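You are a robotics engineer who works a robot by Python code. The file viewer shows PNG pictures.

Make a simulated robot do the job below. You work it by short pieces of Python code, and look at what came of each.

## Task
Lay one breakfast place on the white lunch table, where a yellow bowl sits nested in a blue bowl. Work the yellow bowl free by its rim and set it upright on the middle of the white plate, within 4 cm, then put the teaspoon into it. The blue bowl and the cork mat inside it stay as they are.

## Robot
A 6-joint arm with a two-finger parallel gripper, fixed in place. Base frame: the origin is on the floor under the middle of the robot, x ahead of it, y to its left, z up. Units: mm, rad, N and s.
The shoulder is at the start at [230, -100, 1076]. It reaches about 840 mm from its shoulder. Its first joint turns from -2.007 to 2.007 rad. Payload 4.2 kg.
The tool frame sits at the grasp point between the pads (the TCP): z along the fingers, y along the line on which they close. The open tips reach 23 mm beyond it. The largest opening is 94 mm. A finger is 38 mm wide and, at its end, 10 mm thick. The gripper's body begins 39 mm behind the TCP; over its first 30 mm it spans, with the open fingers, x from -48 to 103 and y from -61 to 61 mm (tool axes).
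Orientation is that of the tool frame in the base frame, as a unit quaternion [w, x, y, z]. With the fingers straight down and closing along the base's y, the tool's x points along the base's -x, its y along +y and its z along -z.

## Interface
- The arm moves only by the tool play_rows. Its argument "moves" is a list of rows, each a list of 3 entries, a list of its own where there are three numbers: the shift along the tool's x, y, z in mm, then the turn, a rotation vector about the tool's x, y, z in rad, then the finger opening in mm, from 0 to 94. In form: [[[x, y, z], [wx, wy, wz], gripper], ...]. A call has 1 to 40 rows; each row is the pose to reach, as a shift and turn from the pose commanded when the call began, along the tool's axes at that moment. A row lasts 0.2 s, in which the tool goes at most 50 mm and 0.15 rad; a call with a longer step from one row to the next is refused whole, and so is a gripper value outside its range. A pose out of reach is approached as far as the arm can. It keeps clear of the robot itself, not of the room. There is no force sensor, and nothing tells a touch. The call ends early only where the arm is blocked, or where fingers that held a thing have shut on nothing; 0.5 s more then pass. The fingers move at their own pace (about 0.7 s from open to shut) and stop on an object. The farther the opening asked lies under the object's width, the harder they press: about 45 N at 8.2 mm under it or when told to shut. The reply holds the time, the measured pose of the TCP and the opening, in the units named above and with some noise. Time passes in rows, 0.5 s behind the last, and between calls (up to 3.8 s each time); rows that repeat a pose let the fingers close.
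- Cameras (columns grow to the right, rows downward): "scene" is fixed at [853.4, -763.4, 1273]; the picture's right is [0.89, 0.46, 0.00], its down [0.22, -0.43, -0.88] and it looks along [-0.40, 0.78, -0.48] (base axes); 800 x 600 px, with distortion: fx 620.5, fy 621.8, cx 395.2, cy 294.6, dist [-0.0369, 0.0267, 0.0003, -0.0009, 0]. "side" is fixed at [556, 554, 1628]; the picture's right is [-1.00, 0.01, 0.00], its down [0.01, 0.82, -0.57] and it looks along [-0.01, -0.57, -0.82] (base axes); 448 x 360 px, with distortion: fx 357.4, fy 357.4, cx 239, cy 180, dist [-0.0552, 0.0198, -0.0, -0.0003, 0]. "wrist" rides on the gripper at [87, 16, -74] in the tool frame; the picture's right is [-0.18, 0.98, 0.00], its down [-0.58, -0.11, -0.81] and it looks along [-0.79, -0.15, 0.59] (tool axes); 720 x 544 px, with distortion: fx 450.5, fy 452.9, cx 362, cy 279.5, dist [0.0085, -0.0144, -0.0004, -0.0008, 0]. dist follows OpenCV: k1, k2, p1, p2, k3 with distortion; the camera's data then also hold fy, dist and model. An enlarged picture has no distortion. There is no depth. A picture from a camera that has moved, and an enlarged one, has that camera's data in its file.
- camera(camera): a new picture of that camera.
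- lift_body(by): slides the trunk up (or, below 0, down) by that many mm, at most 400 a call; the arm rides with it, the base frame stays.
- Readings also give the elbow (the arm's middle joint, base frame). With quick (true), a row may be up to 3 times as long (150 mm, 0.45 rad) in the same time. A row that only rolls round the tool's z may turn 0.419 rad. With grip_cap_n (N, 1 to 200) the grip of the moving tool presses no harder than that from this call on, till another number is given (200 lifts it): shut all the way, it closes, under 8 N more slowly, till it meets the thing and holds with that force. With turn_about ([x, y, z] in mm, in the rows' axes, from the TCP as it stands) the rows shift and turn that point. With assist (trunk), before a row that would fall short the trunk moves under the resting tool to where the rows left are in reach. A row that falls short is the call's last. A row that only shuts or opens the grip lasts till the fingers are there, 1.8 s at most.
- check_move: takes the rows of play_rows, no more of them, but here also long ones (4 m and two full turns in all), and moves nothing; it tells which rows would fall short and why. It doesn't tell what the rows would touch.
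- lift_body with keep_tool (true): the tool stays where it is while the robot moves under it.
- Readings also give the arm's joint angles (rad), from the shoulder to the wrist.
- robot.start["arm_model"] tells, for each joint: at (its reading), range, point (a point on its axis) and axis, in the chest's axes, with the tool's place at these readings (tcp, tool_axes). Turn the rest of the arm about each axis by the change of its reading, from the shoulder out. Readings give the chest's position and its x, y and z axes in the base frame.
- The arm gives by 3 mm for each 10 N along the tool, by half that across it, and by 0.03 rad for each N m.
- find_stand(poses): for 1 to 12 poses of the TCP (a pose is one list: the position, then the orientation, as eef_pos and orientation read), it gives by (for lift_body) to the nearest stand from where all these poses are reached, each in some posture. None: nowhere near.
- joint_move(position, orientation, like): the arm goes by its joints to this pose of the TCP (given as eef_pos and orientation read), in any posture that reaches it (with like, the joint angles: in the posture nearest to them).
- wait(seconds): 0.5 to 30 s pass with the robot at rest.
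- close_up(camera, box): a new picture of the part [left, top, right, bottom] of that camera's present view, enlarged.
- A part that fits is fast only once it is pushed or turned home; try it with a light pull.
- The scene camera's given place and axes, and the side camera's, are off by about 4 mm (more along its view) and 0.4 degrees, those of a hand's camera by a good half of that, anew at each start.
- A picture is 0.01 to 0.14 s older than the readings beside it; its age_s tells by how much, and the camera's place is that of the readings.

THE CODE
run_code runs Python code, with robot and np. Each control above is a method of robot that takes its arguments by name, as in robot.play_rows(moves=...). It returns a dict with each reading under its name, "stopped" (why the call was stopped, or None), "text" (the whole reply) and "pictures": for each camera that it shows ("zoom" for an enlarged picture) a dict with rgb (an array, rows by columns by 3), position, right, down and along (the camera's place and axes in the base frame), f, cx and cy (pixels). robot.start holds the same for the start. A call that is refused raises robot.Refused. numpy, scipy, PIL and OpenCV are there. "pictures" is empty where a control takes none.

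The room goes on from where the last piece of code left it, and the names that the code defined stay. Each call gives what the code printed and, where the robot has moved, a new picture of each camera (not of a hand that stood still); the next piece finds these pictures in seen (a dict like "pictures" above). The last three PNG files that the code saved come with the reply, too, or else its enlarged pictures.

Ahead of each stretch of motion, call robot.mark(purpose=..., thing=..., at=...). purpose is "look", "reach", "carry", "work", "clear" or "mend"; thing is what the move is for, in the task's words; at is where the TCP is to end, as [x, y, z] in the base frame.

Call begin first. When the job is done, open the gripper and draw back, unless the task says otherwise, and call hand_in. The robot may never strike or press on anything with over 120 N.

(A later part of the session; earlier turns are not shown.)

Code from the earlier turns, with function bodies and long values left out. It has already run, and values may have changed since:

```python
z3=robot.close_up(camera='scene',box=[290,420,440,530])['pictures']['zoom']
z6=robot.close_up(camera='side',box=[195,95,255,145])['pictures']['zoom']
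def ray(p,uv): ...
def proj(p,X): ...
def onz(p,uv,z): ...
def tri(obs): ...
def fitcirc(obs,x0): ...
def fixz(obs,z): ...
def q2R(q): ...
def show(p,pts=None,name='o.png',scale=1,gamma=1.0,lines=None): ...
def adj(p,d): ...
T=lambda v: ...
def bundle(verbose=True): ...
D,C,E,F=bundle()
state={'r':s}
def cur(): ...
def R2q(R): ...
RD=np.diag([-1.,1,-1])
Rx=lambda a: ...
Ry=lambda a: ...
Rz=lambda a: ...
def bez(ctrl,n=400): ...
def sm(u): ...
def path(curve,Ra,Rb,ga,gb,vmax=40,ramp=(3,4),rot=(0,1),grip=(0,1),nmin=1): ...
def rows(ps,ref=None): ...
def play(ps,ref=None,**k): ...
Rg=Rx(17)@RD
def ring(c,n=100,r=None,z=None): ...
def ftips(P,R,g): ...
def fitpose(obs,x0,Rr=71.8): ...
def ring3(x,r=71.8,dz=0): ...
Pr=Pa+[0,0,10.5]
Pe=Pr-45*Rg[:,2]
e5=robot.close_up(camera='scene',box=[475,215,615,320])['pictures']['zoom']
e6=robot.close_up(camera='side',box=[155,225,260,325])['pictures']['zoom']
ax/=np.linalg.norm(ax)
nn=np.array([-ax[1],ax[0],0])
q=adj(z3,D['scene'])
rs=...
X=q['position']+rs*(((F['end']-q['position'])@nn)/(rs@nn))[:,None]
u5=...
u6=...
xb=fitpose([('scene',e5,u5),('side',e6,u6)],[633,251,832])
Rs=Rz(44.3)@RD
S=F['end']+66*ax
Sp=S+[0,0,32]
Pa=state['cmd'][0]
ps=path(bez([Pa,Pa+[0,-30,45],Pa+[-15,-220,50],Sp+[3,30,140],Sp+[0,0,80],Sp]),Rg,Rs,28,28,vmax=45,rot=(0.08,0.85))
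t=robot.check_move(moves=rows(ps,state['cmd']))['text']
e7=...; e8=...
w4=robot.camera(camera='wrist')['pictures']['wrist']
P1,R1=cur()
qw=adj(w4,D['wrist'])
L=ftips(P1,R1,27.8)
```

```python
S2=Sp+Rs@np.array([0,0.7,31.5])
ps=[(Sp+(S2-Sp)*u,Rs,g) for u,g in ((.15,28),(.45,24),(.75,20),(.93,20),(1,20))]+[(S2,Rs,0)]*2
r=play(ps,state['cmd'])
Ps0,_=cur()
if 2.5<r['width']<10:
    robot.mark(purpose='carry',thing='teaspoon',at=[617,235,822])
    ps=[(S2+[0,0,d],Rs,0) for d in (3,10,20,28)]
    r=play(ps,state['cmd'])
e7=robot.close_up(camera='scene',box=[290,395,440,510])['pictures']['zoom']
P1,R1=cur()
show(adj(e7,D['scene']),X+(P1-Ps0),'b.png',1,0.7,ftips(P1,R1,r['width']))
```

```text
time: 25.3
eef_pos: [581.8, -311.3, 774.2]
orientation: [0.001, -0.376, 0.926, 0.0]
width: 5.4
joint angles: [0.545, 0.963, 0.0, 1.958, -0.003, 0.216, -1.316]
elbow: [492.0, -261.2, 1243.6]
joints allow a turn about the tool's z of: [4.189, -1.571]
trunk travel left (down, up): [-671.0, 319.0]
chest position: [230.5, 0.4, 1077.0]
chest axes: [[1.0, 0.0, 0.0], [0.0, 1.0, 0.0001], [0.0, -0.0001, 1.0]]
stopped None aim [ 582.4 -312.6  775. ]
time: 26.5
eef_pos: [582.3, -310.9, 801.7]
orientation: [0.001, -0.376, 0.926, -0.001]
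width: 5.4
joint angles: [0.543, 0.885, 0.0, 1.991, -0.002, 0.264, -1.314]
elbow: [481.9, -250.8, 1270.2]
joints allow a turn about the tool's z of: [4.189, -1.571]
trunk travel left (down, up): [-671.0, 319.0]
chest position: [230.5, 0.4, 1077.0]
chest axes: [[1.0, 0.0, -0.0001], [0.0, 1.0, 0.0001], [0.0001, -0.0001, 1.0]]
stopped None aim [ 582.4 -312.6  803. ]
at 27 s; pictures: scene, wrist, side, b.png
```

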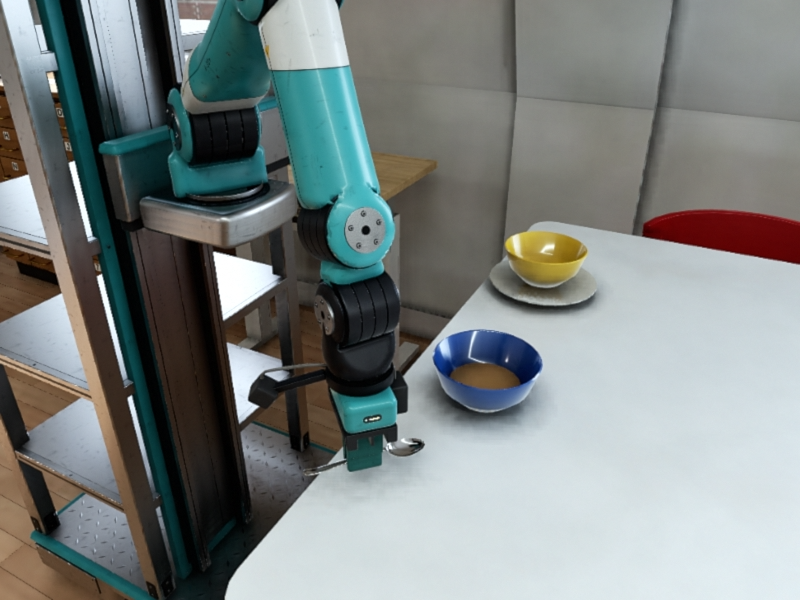

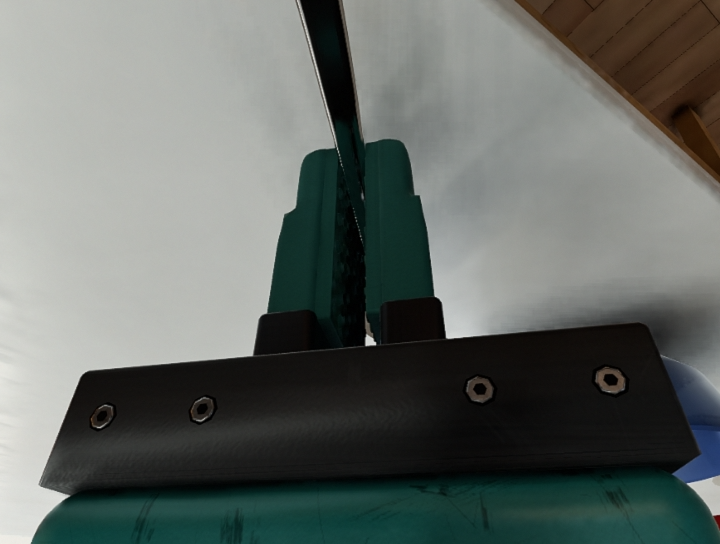

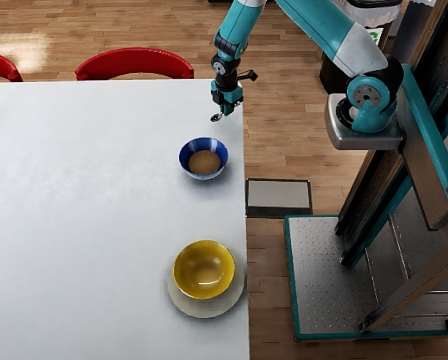

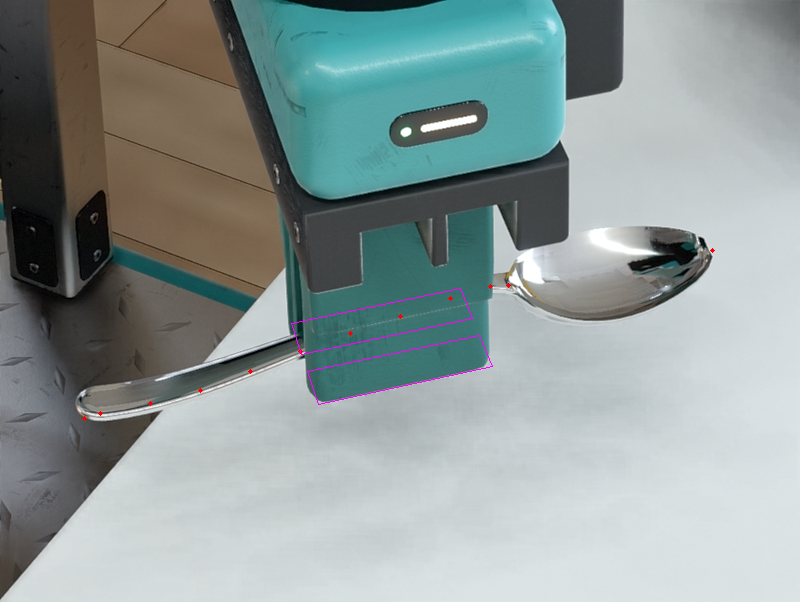

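```python
e9=robot.close_up(camera='scene',box=[290,395,440,510])['pictures']['zoom']
q=adj(e9,D['scene']); rs=ray(q,[(78,402),(100,400),(150,390),(200,377),(250,362),(298,346),(500,279),(712,243)])
n_=R1[:,1]; Xs=q['position']+rs*(((P1-q['position'])@n_)/(rs@n_))[:,None]
print(((Xs-P1)@R1).round(1)); print(((X-Ps0)@R1).round(1))
sx=np.array([0,3.3,13.8,24.6,35.4,46.3,57.3,68.3,79.4,88.3,92.3]); sz=np.array([750.8,751.2,750.9,751.8,754,756.6,758.6,760.6,762.6,763.5,762.7])-2.5
ss=np.linspace(0,92,60); sb=np.linspace(92.4,138.7,50)
sp=np.r_[np.c_[ss,np.interp(ss,sx,sz)],np.c_[sb,np.interp(sb,[92,139],[762.7,760.5])-13*np.sqrt(1-((sb-115.5)/23.3)**2)]]-[66.5,774.2]  # (forward, up) from TCP
pr=np.array([(0,-59),(31,-59),(57.5,-35),(68.5,0),(72,0),(72.01,-200),(300,-200)])
def place(a,u):
    c_,s_=np.cos(np.radians(a)),np.sin(np.radians(a)); M=np.array([[c_,s_],[-s_,c_]])
    p=sp@M.T+[u,0]; need=np.interp(np.abs(p[:,0]),*pr.T)-p[:,1]
    return need[:60].max(),need[60:].max(),M
for u in range(-36,-4,4):
    A=np.arange(15,55,.25); d=[abs(place(a,u)[0]-place(a,u)[1]) for a in A]; a=A[np.argmin(d)]
    h,_,M=place(a,u); com=M@[13,-18]+[u,h]; fc=M@[-19,-23]+[u,h]; en=M@sp[0]+[u,h]; tp=M@sp[-1]+[u,h]
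    rw=np.interp(fc[1],[-59,-35,0],[31,57.5,68.5])
    print(u,a,round(h,1),'com',com.round(1),'end',en.round(0),'tip',tp.round(0),'finger clr',round(rw-np.hypot(fc[0],19),1),'box',(M@[48,39]+[u,h]).round(0))
```

```text
[[ 67.4  -0.   20.7]
 [ 62.8  -0.   21.4]
 [ 52.2  -0.   21.6]
 [ 41.4   0.   20.9]
 [ 30.6   0.   19.7]
 [ 20.1   0.   18. ]
 [-24.7  -0.   11.1]
 [-73.    0.   13.5]]
[[ 66.6  -2.1  23.3]
 [ 63.2  -2.1  22.9]
 [ 52.6  -2.1  23.2]
 [ 41.9  -2.1  22.4]
 [ 31.   -2.   20.1]
 [ 20.1  -2.   17.6]
 [  9.1  -2.   15.6]
 [ -1.9  -2.   13.6]
 [-13.   -2.   11.6]
 [-21.9  -1.9  10.7]
 [-25.9  -1.9  11.5]
 [-72.3  -1.8  13.8]]
-36 39.25 0.2 com [-37.3 -22. ] end [-104.   22.] tip [ 10. -57.] finger clr -1.2 box [26.  0.]
-32 38.25 -0.6 com [-32.9 -22.7] end [-100.   20.] tip [ 15. -57.] finger clr 2.3 box [30.  0.]
-28 36.75 -1.6 com [-28.4 -23.8] end [-97.  17.] tip [ 21. -57.] finger clr 5.7 box [34.  1.]
-24 35.25 -2.4 com [-23.8 -24.6] end [-93.  15.] tip [ 26. -56.] finger clr 9.2 box [38.  2.]
-20 34.25 -3.4 com [-19.4 -25.6] end [-90.  13.] tip [ 31. -56.] finger clr 12.6 box [42.  2.]
-16 31.25 -2.4 com [-14.2 -24.5] end [-86.  10.] tip [ 38. -53.] finger clr 16.6 box [45.  6.]
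-12 26.5 0.2 com [ -8.4 -21.7] end [-83.   7.] tip [ 46. -45.] finger clr 21.1 box [48. 14.]
-8 22.5 2.5 com [ -2.9 -19.1] end [-79.   4.] tip [ 53. -39.] finger clr 25.6 box [51. 20.]
at 27 s; pictures: 075_zoom.png
```

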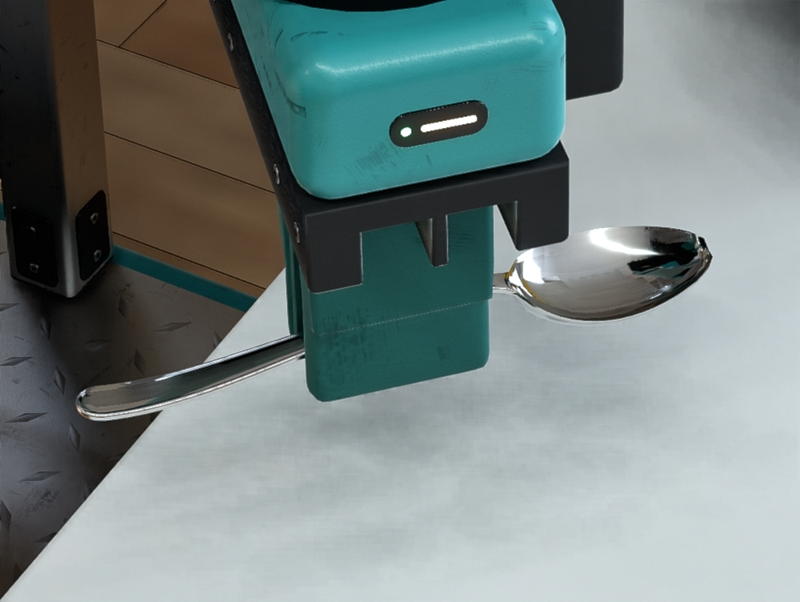

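```python
Rp=Rz(44.3)@Ry(33)@RD
Pp=np.array([xb[0],xb[1],829.0])-21*ax
Pq=Pp+[0,0,10]
Pa=state['cmd'][0]
ps=path(bez([Pa,Pa+[0,0,90],Pa+[5,100,115],Pq+[-10,-180,100],Pq+[-3,-5,125],Pq+[0,0,85],Pq]),Rs,Rp,0,0,vmax=42,ramp=(3,6),rot=(0.3,0.88))
for p,Rr,_ in ps: print(p.round(0),(p+Rr@[-70,0,20]).round(0))
t=robot.check_move(moves=rows(ps,state['cmd']))['text']; print(t)
tipz=[(p+Rr@[-70,0,20]) for p,Rr,_ in ps]
ok=all(t_[2]>850 for t_ in tipz if 55<np.linalg.norm(t_[:2]-xb[:2])<100) and all(t_[2]>835 for t_ in tipz if np.linalg.norm(t_[:2]-C['b'][:2])<100)
print(ok)
if t.startswith('every row') and ok:
    robot.mark(purpose='carry',thing='teaspoon',at=Pp.round(1).tolist())
    r=play(ps,state['cmd'])
    e5=robot.close_up(camera='scene',box=[475,205,615,310])['pictures']['zoom']
    e6=robot.close_up(camera='side',box=[155,225,260,325])['pictures']['zoom']
```

```text
[ 582. -312.  810.] [ 633. -263.  790.]
[ 583. -308.  829.] [ 633. -259.  809.]
[ 584. -289.  856.] [ 634. -240.  836.]
[ 586. -256.  877.] [ 636. -207.  857.]
[ 588. -219.  892.] [ 638. -170.  872.]
[ 590. -180.  902.] [ 641. -131.  882.]
[ 593. -141.  910.] [643. -92. 890.]
[ 595. -102.  917.] [645. -54. 894.]
[598. -62. 923.] [646. -15. 896.]
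[600. -23. 927.] [647.  23. 895.]
[603.  17. 931.] [647.  60. 893.]
[605.  57. 933.] [647.  98. 890.]
[608.  96. 934.] [647. 135. 886.]
[610. 136. 933.] [647. 172. 881.]
[613. 176. 927.] [648. 210. 873.]
[615. 209. 914.] [649. 243. 859.]
[616. 228. 891.] [651. 262. 837.]
[617. 234. 869.] [651. 267. 814.]
[617. 235. 852.] [651. 268. 797.]
[617. 235. 842.] [651. 268. 787.]
[617. 235. 839.] [651. 268. 784.]
every row is in reach
True
time: 31.2
eef_pos: [615.9, 235.0, 839.4]
orientation: [-0.262, -0.362, 0.888, -0.107]
width: 5.4
joint angles: [-0.744, 1.25, 0.0, 0.997, 0.157, 1.47, -0.182]
elbow: [482.3, 130.3, 1153.4]
joints allow a turn about the tool's z of: [3.142, -2.793]
trunk travel left (down, up): [-671.0, 319.0]
chest position: [230.5, 0.5, 1077.0]
chest axes: [[1.0, 0.0001, -0.0001], [-0.0001, 1.0, 0.0], [0.0001, 0.0, 1.0]]
stopped None aim [617.2 235.  839. ]
at 31 s; pictures: scene, wrist, side, 078_zoom.png, 079_zoom.png
```

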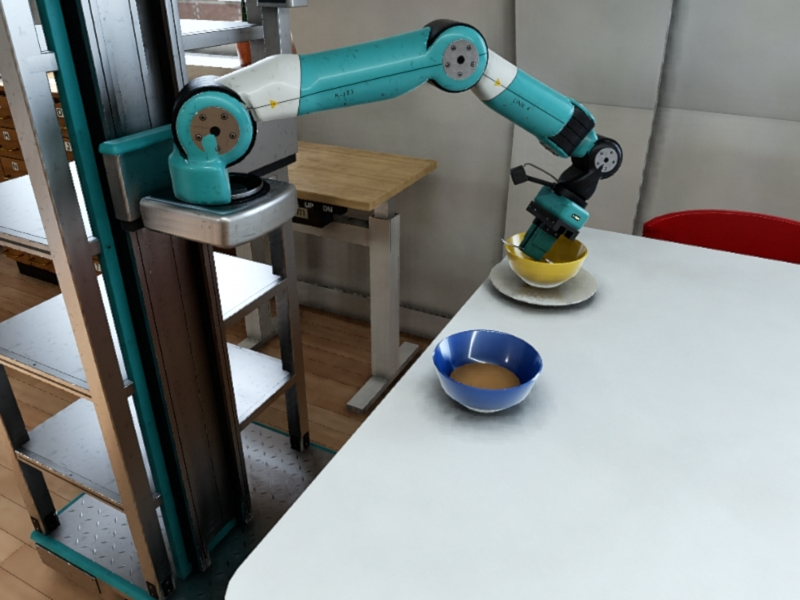

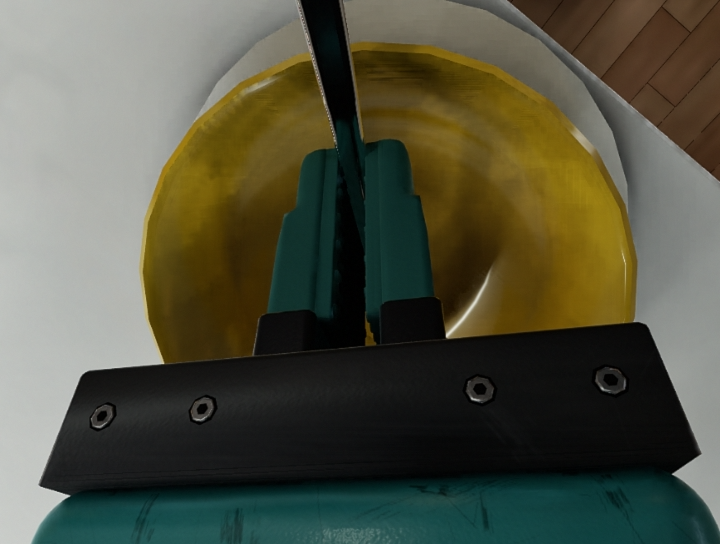

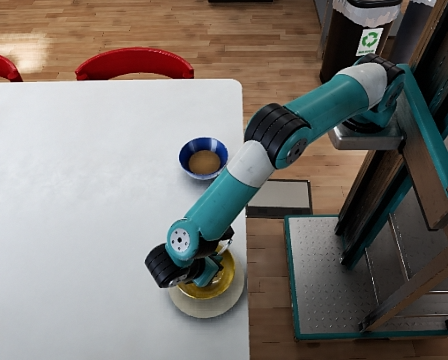

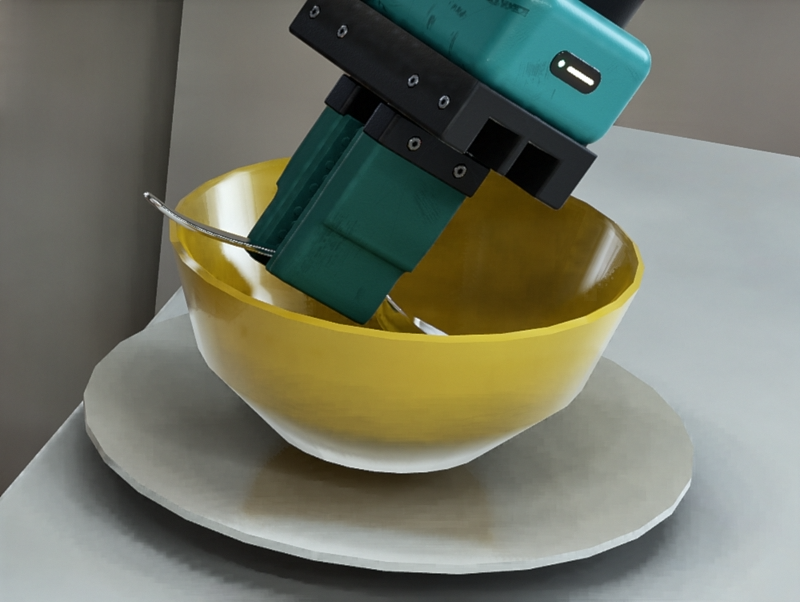

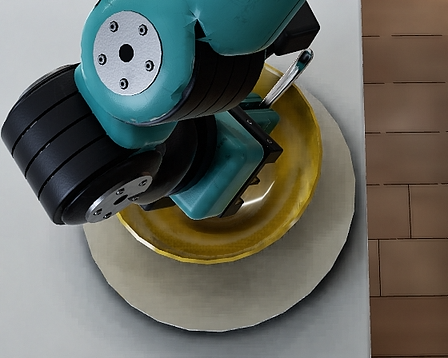

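```python
Pa=state['cmd'][0]; Pf=Pa+[0.7,0.3,-11]
ps=[(Pa+(Pf-Pa)*u,Rp,0) for u in (.25,.6,.87,1)]
r=play(ps,state['cmd'])
e5a=robot.close_up(camera='scene',box=[475,205,615,310])['pictures']['zoom']
if abs(r['eef_pos'][2]-Pf[2])<2.5:
    Pe=Pf+[-15,-25,135]
    robot.mark(purpose='clear',thing='teaspoon',at=Pe.round(1).tolist())
    ps=[(Pf,Rp,20)]*2+path(bez([Pf,Pf-45*Rp[:,2]+[0,0,15],Pe+[15,20,-40],Pe]),Rp,Rz(44.3)@Ry(15)@RD,20,60,vmax=30,ramp=(4,3),rot=(0.3,1),grip=(0.45,1))
    r=play(ps,state['cmd'])
    e5=robot.close_up(camera='scene',box=[475,205,615,310])['pictures']['zoom']
    e6=robot.close_up(camera='side',box=[155,225,260,325])['pictures']['zoom']
```

```text
time: 32.2
eef_pos: [618.0, 236.3, 828.6]
orientation: [-0.262, -0.362, 0.888, -0.107]
width: 5.4
joint angles: [-0.742, 1.274, 0.0, 0.976, 0.154, 1.464, -0.178]
elbow: [487.8, 134.4, 1144.0]
joints allow a turn about the tool's z of: [3.142, -2.793]
trunk travel left (down, up): [-671.0, 319.0]
chest position: [230.3, 0.5, 1077.1]
chest axes: [[1.0, 0.0, 0.0001], [0.0, 1.0, 0.0], [-0.0001, 0.0, 1.0]]
stopped None aim [617.9 235.3 828. ]
time: 35.1
eef_pos: [602.4, 210.0, 963.9]
orientation: [-0.121, -0.374, 0.918, -0.048]
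width: 59.4
joint angles: [-0.705, 0.763, 0.0, 1.499, 0.038, 1.14, -0.103]
elbow: [432.8, 73.8, 1304.5]
joints allow a turn about the tool's z of: [2.967, -2.793]
trunk travel left (down, up): [-671.0, 319.0]
chest position: [230.5, 0.5, 1077.0]
chest axes: [[1.0, 0.0, -0.0001], [0.0, 1.0, 0.0], [0.0001, 0.0, 1.0]]
stopped None aim [602.9 210.3 963. ]
at 35 s; pictures: scene, wrist, side, 082_zoom.png, 084_zoom.png, 085_zoom.png
```

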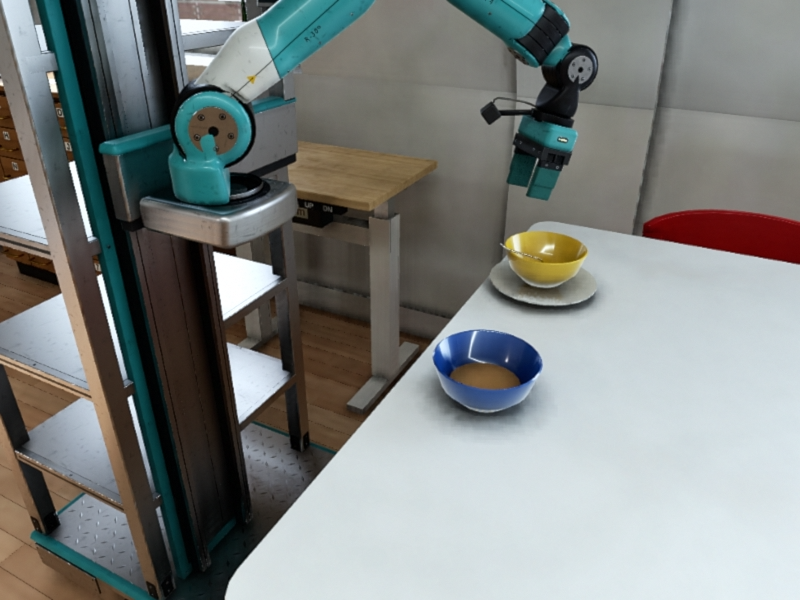

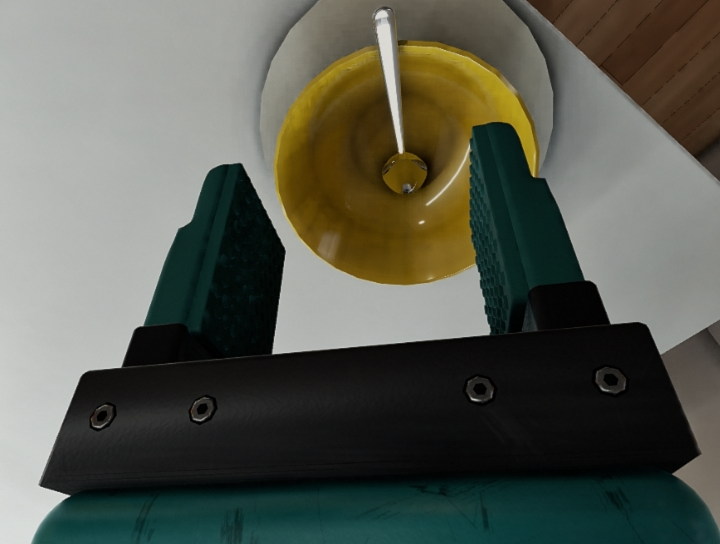

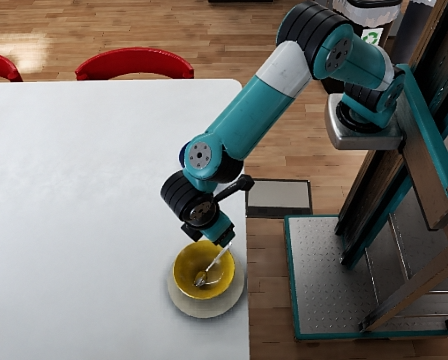

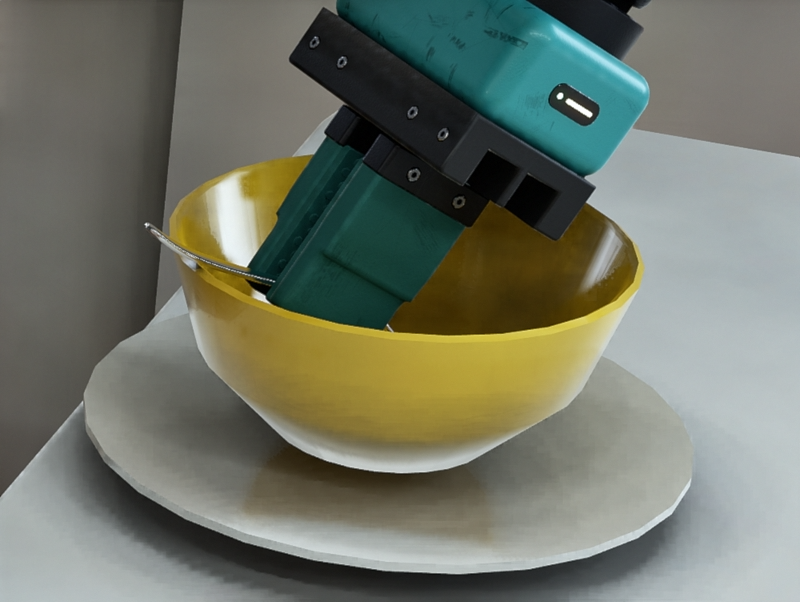

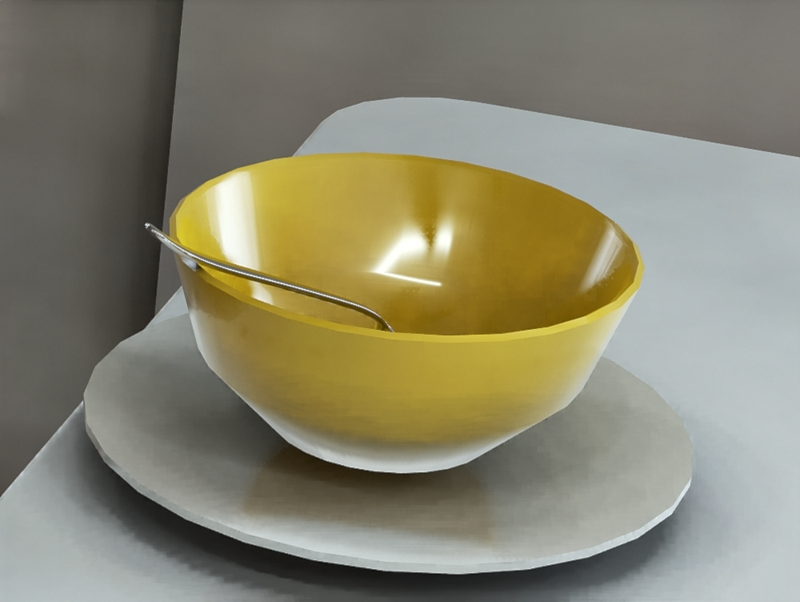

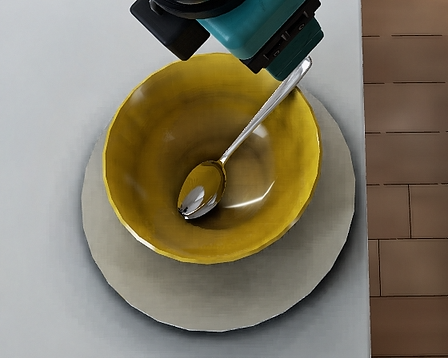

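```python
h1=robot.close_up(camera='scene',box=[400,215,640,425])['pictures']['zoom']
h2=robot.close_up(camera='side',box=[155,225,260,325])['pictures']['zoom']
L=[ring(C['b']),ring(C['p']),ring3(xb)]
show(adj(h1,D['scene']),None,'a.png',1.3,1,L)
show(adj(h2,D['side']),None,'b.png',2,1,L)
print('bowl off plate middle',np.linalg.norm(xb[:2]-C['p'][:2]).round(1))
```

```text
bowl off plate middle 1.5
at 35 s; pictures: a.png, b.png
```

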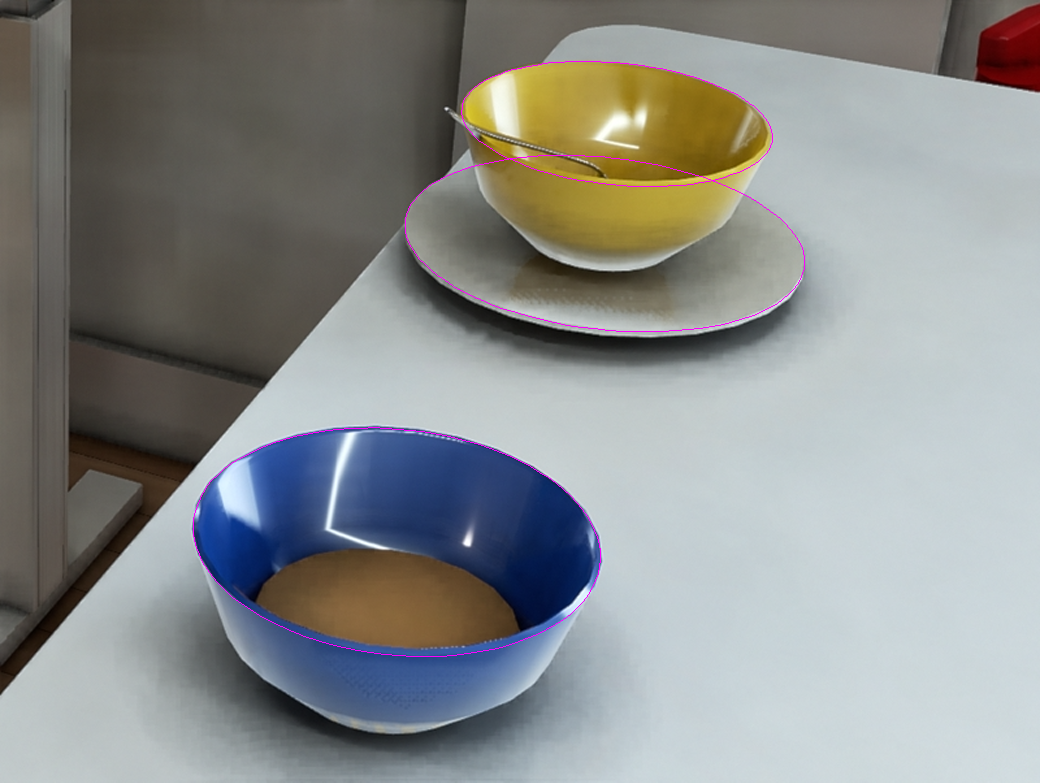

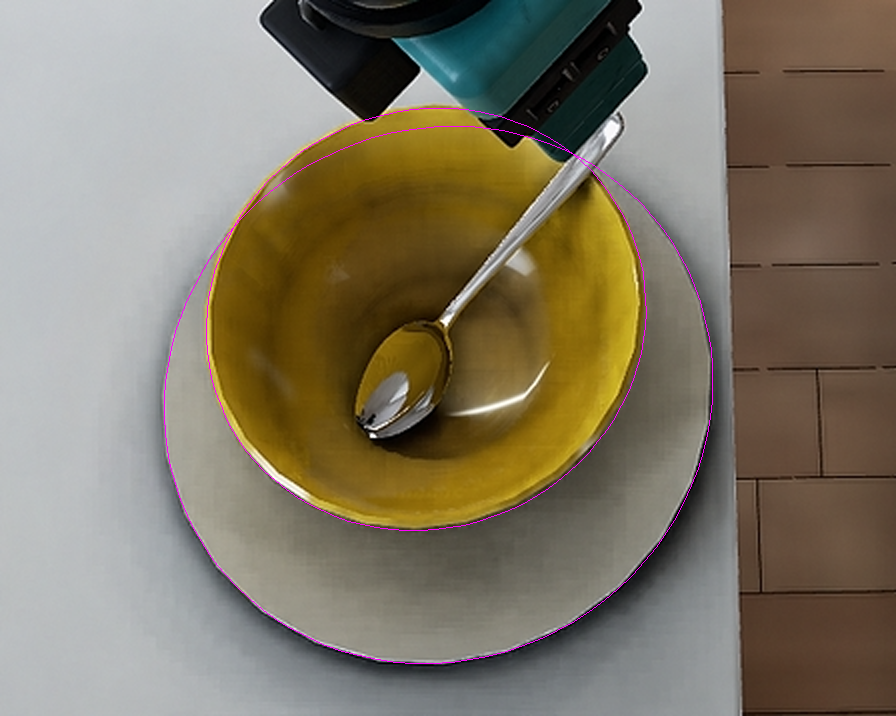

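Request:
hand_in()

```text
Handed in.
```

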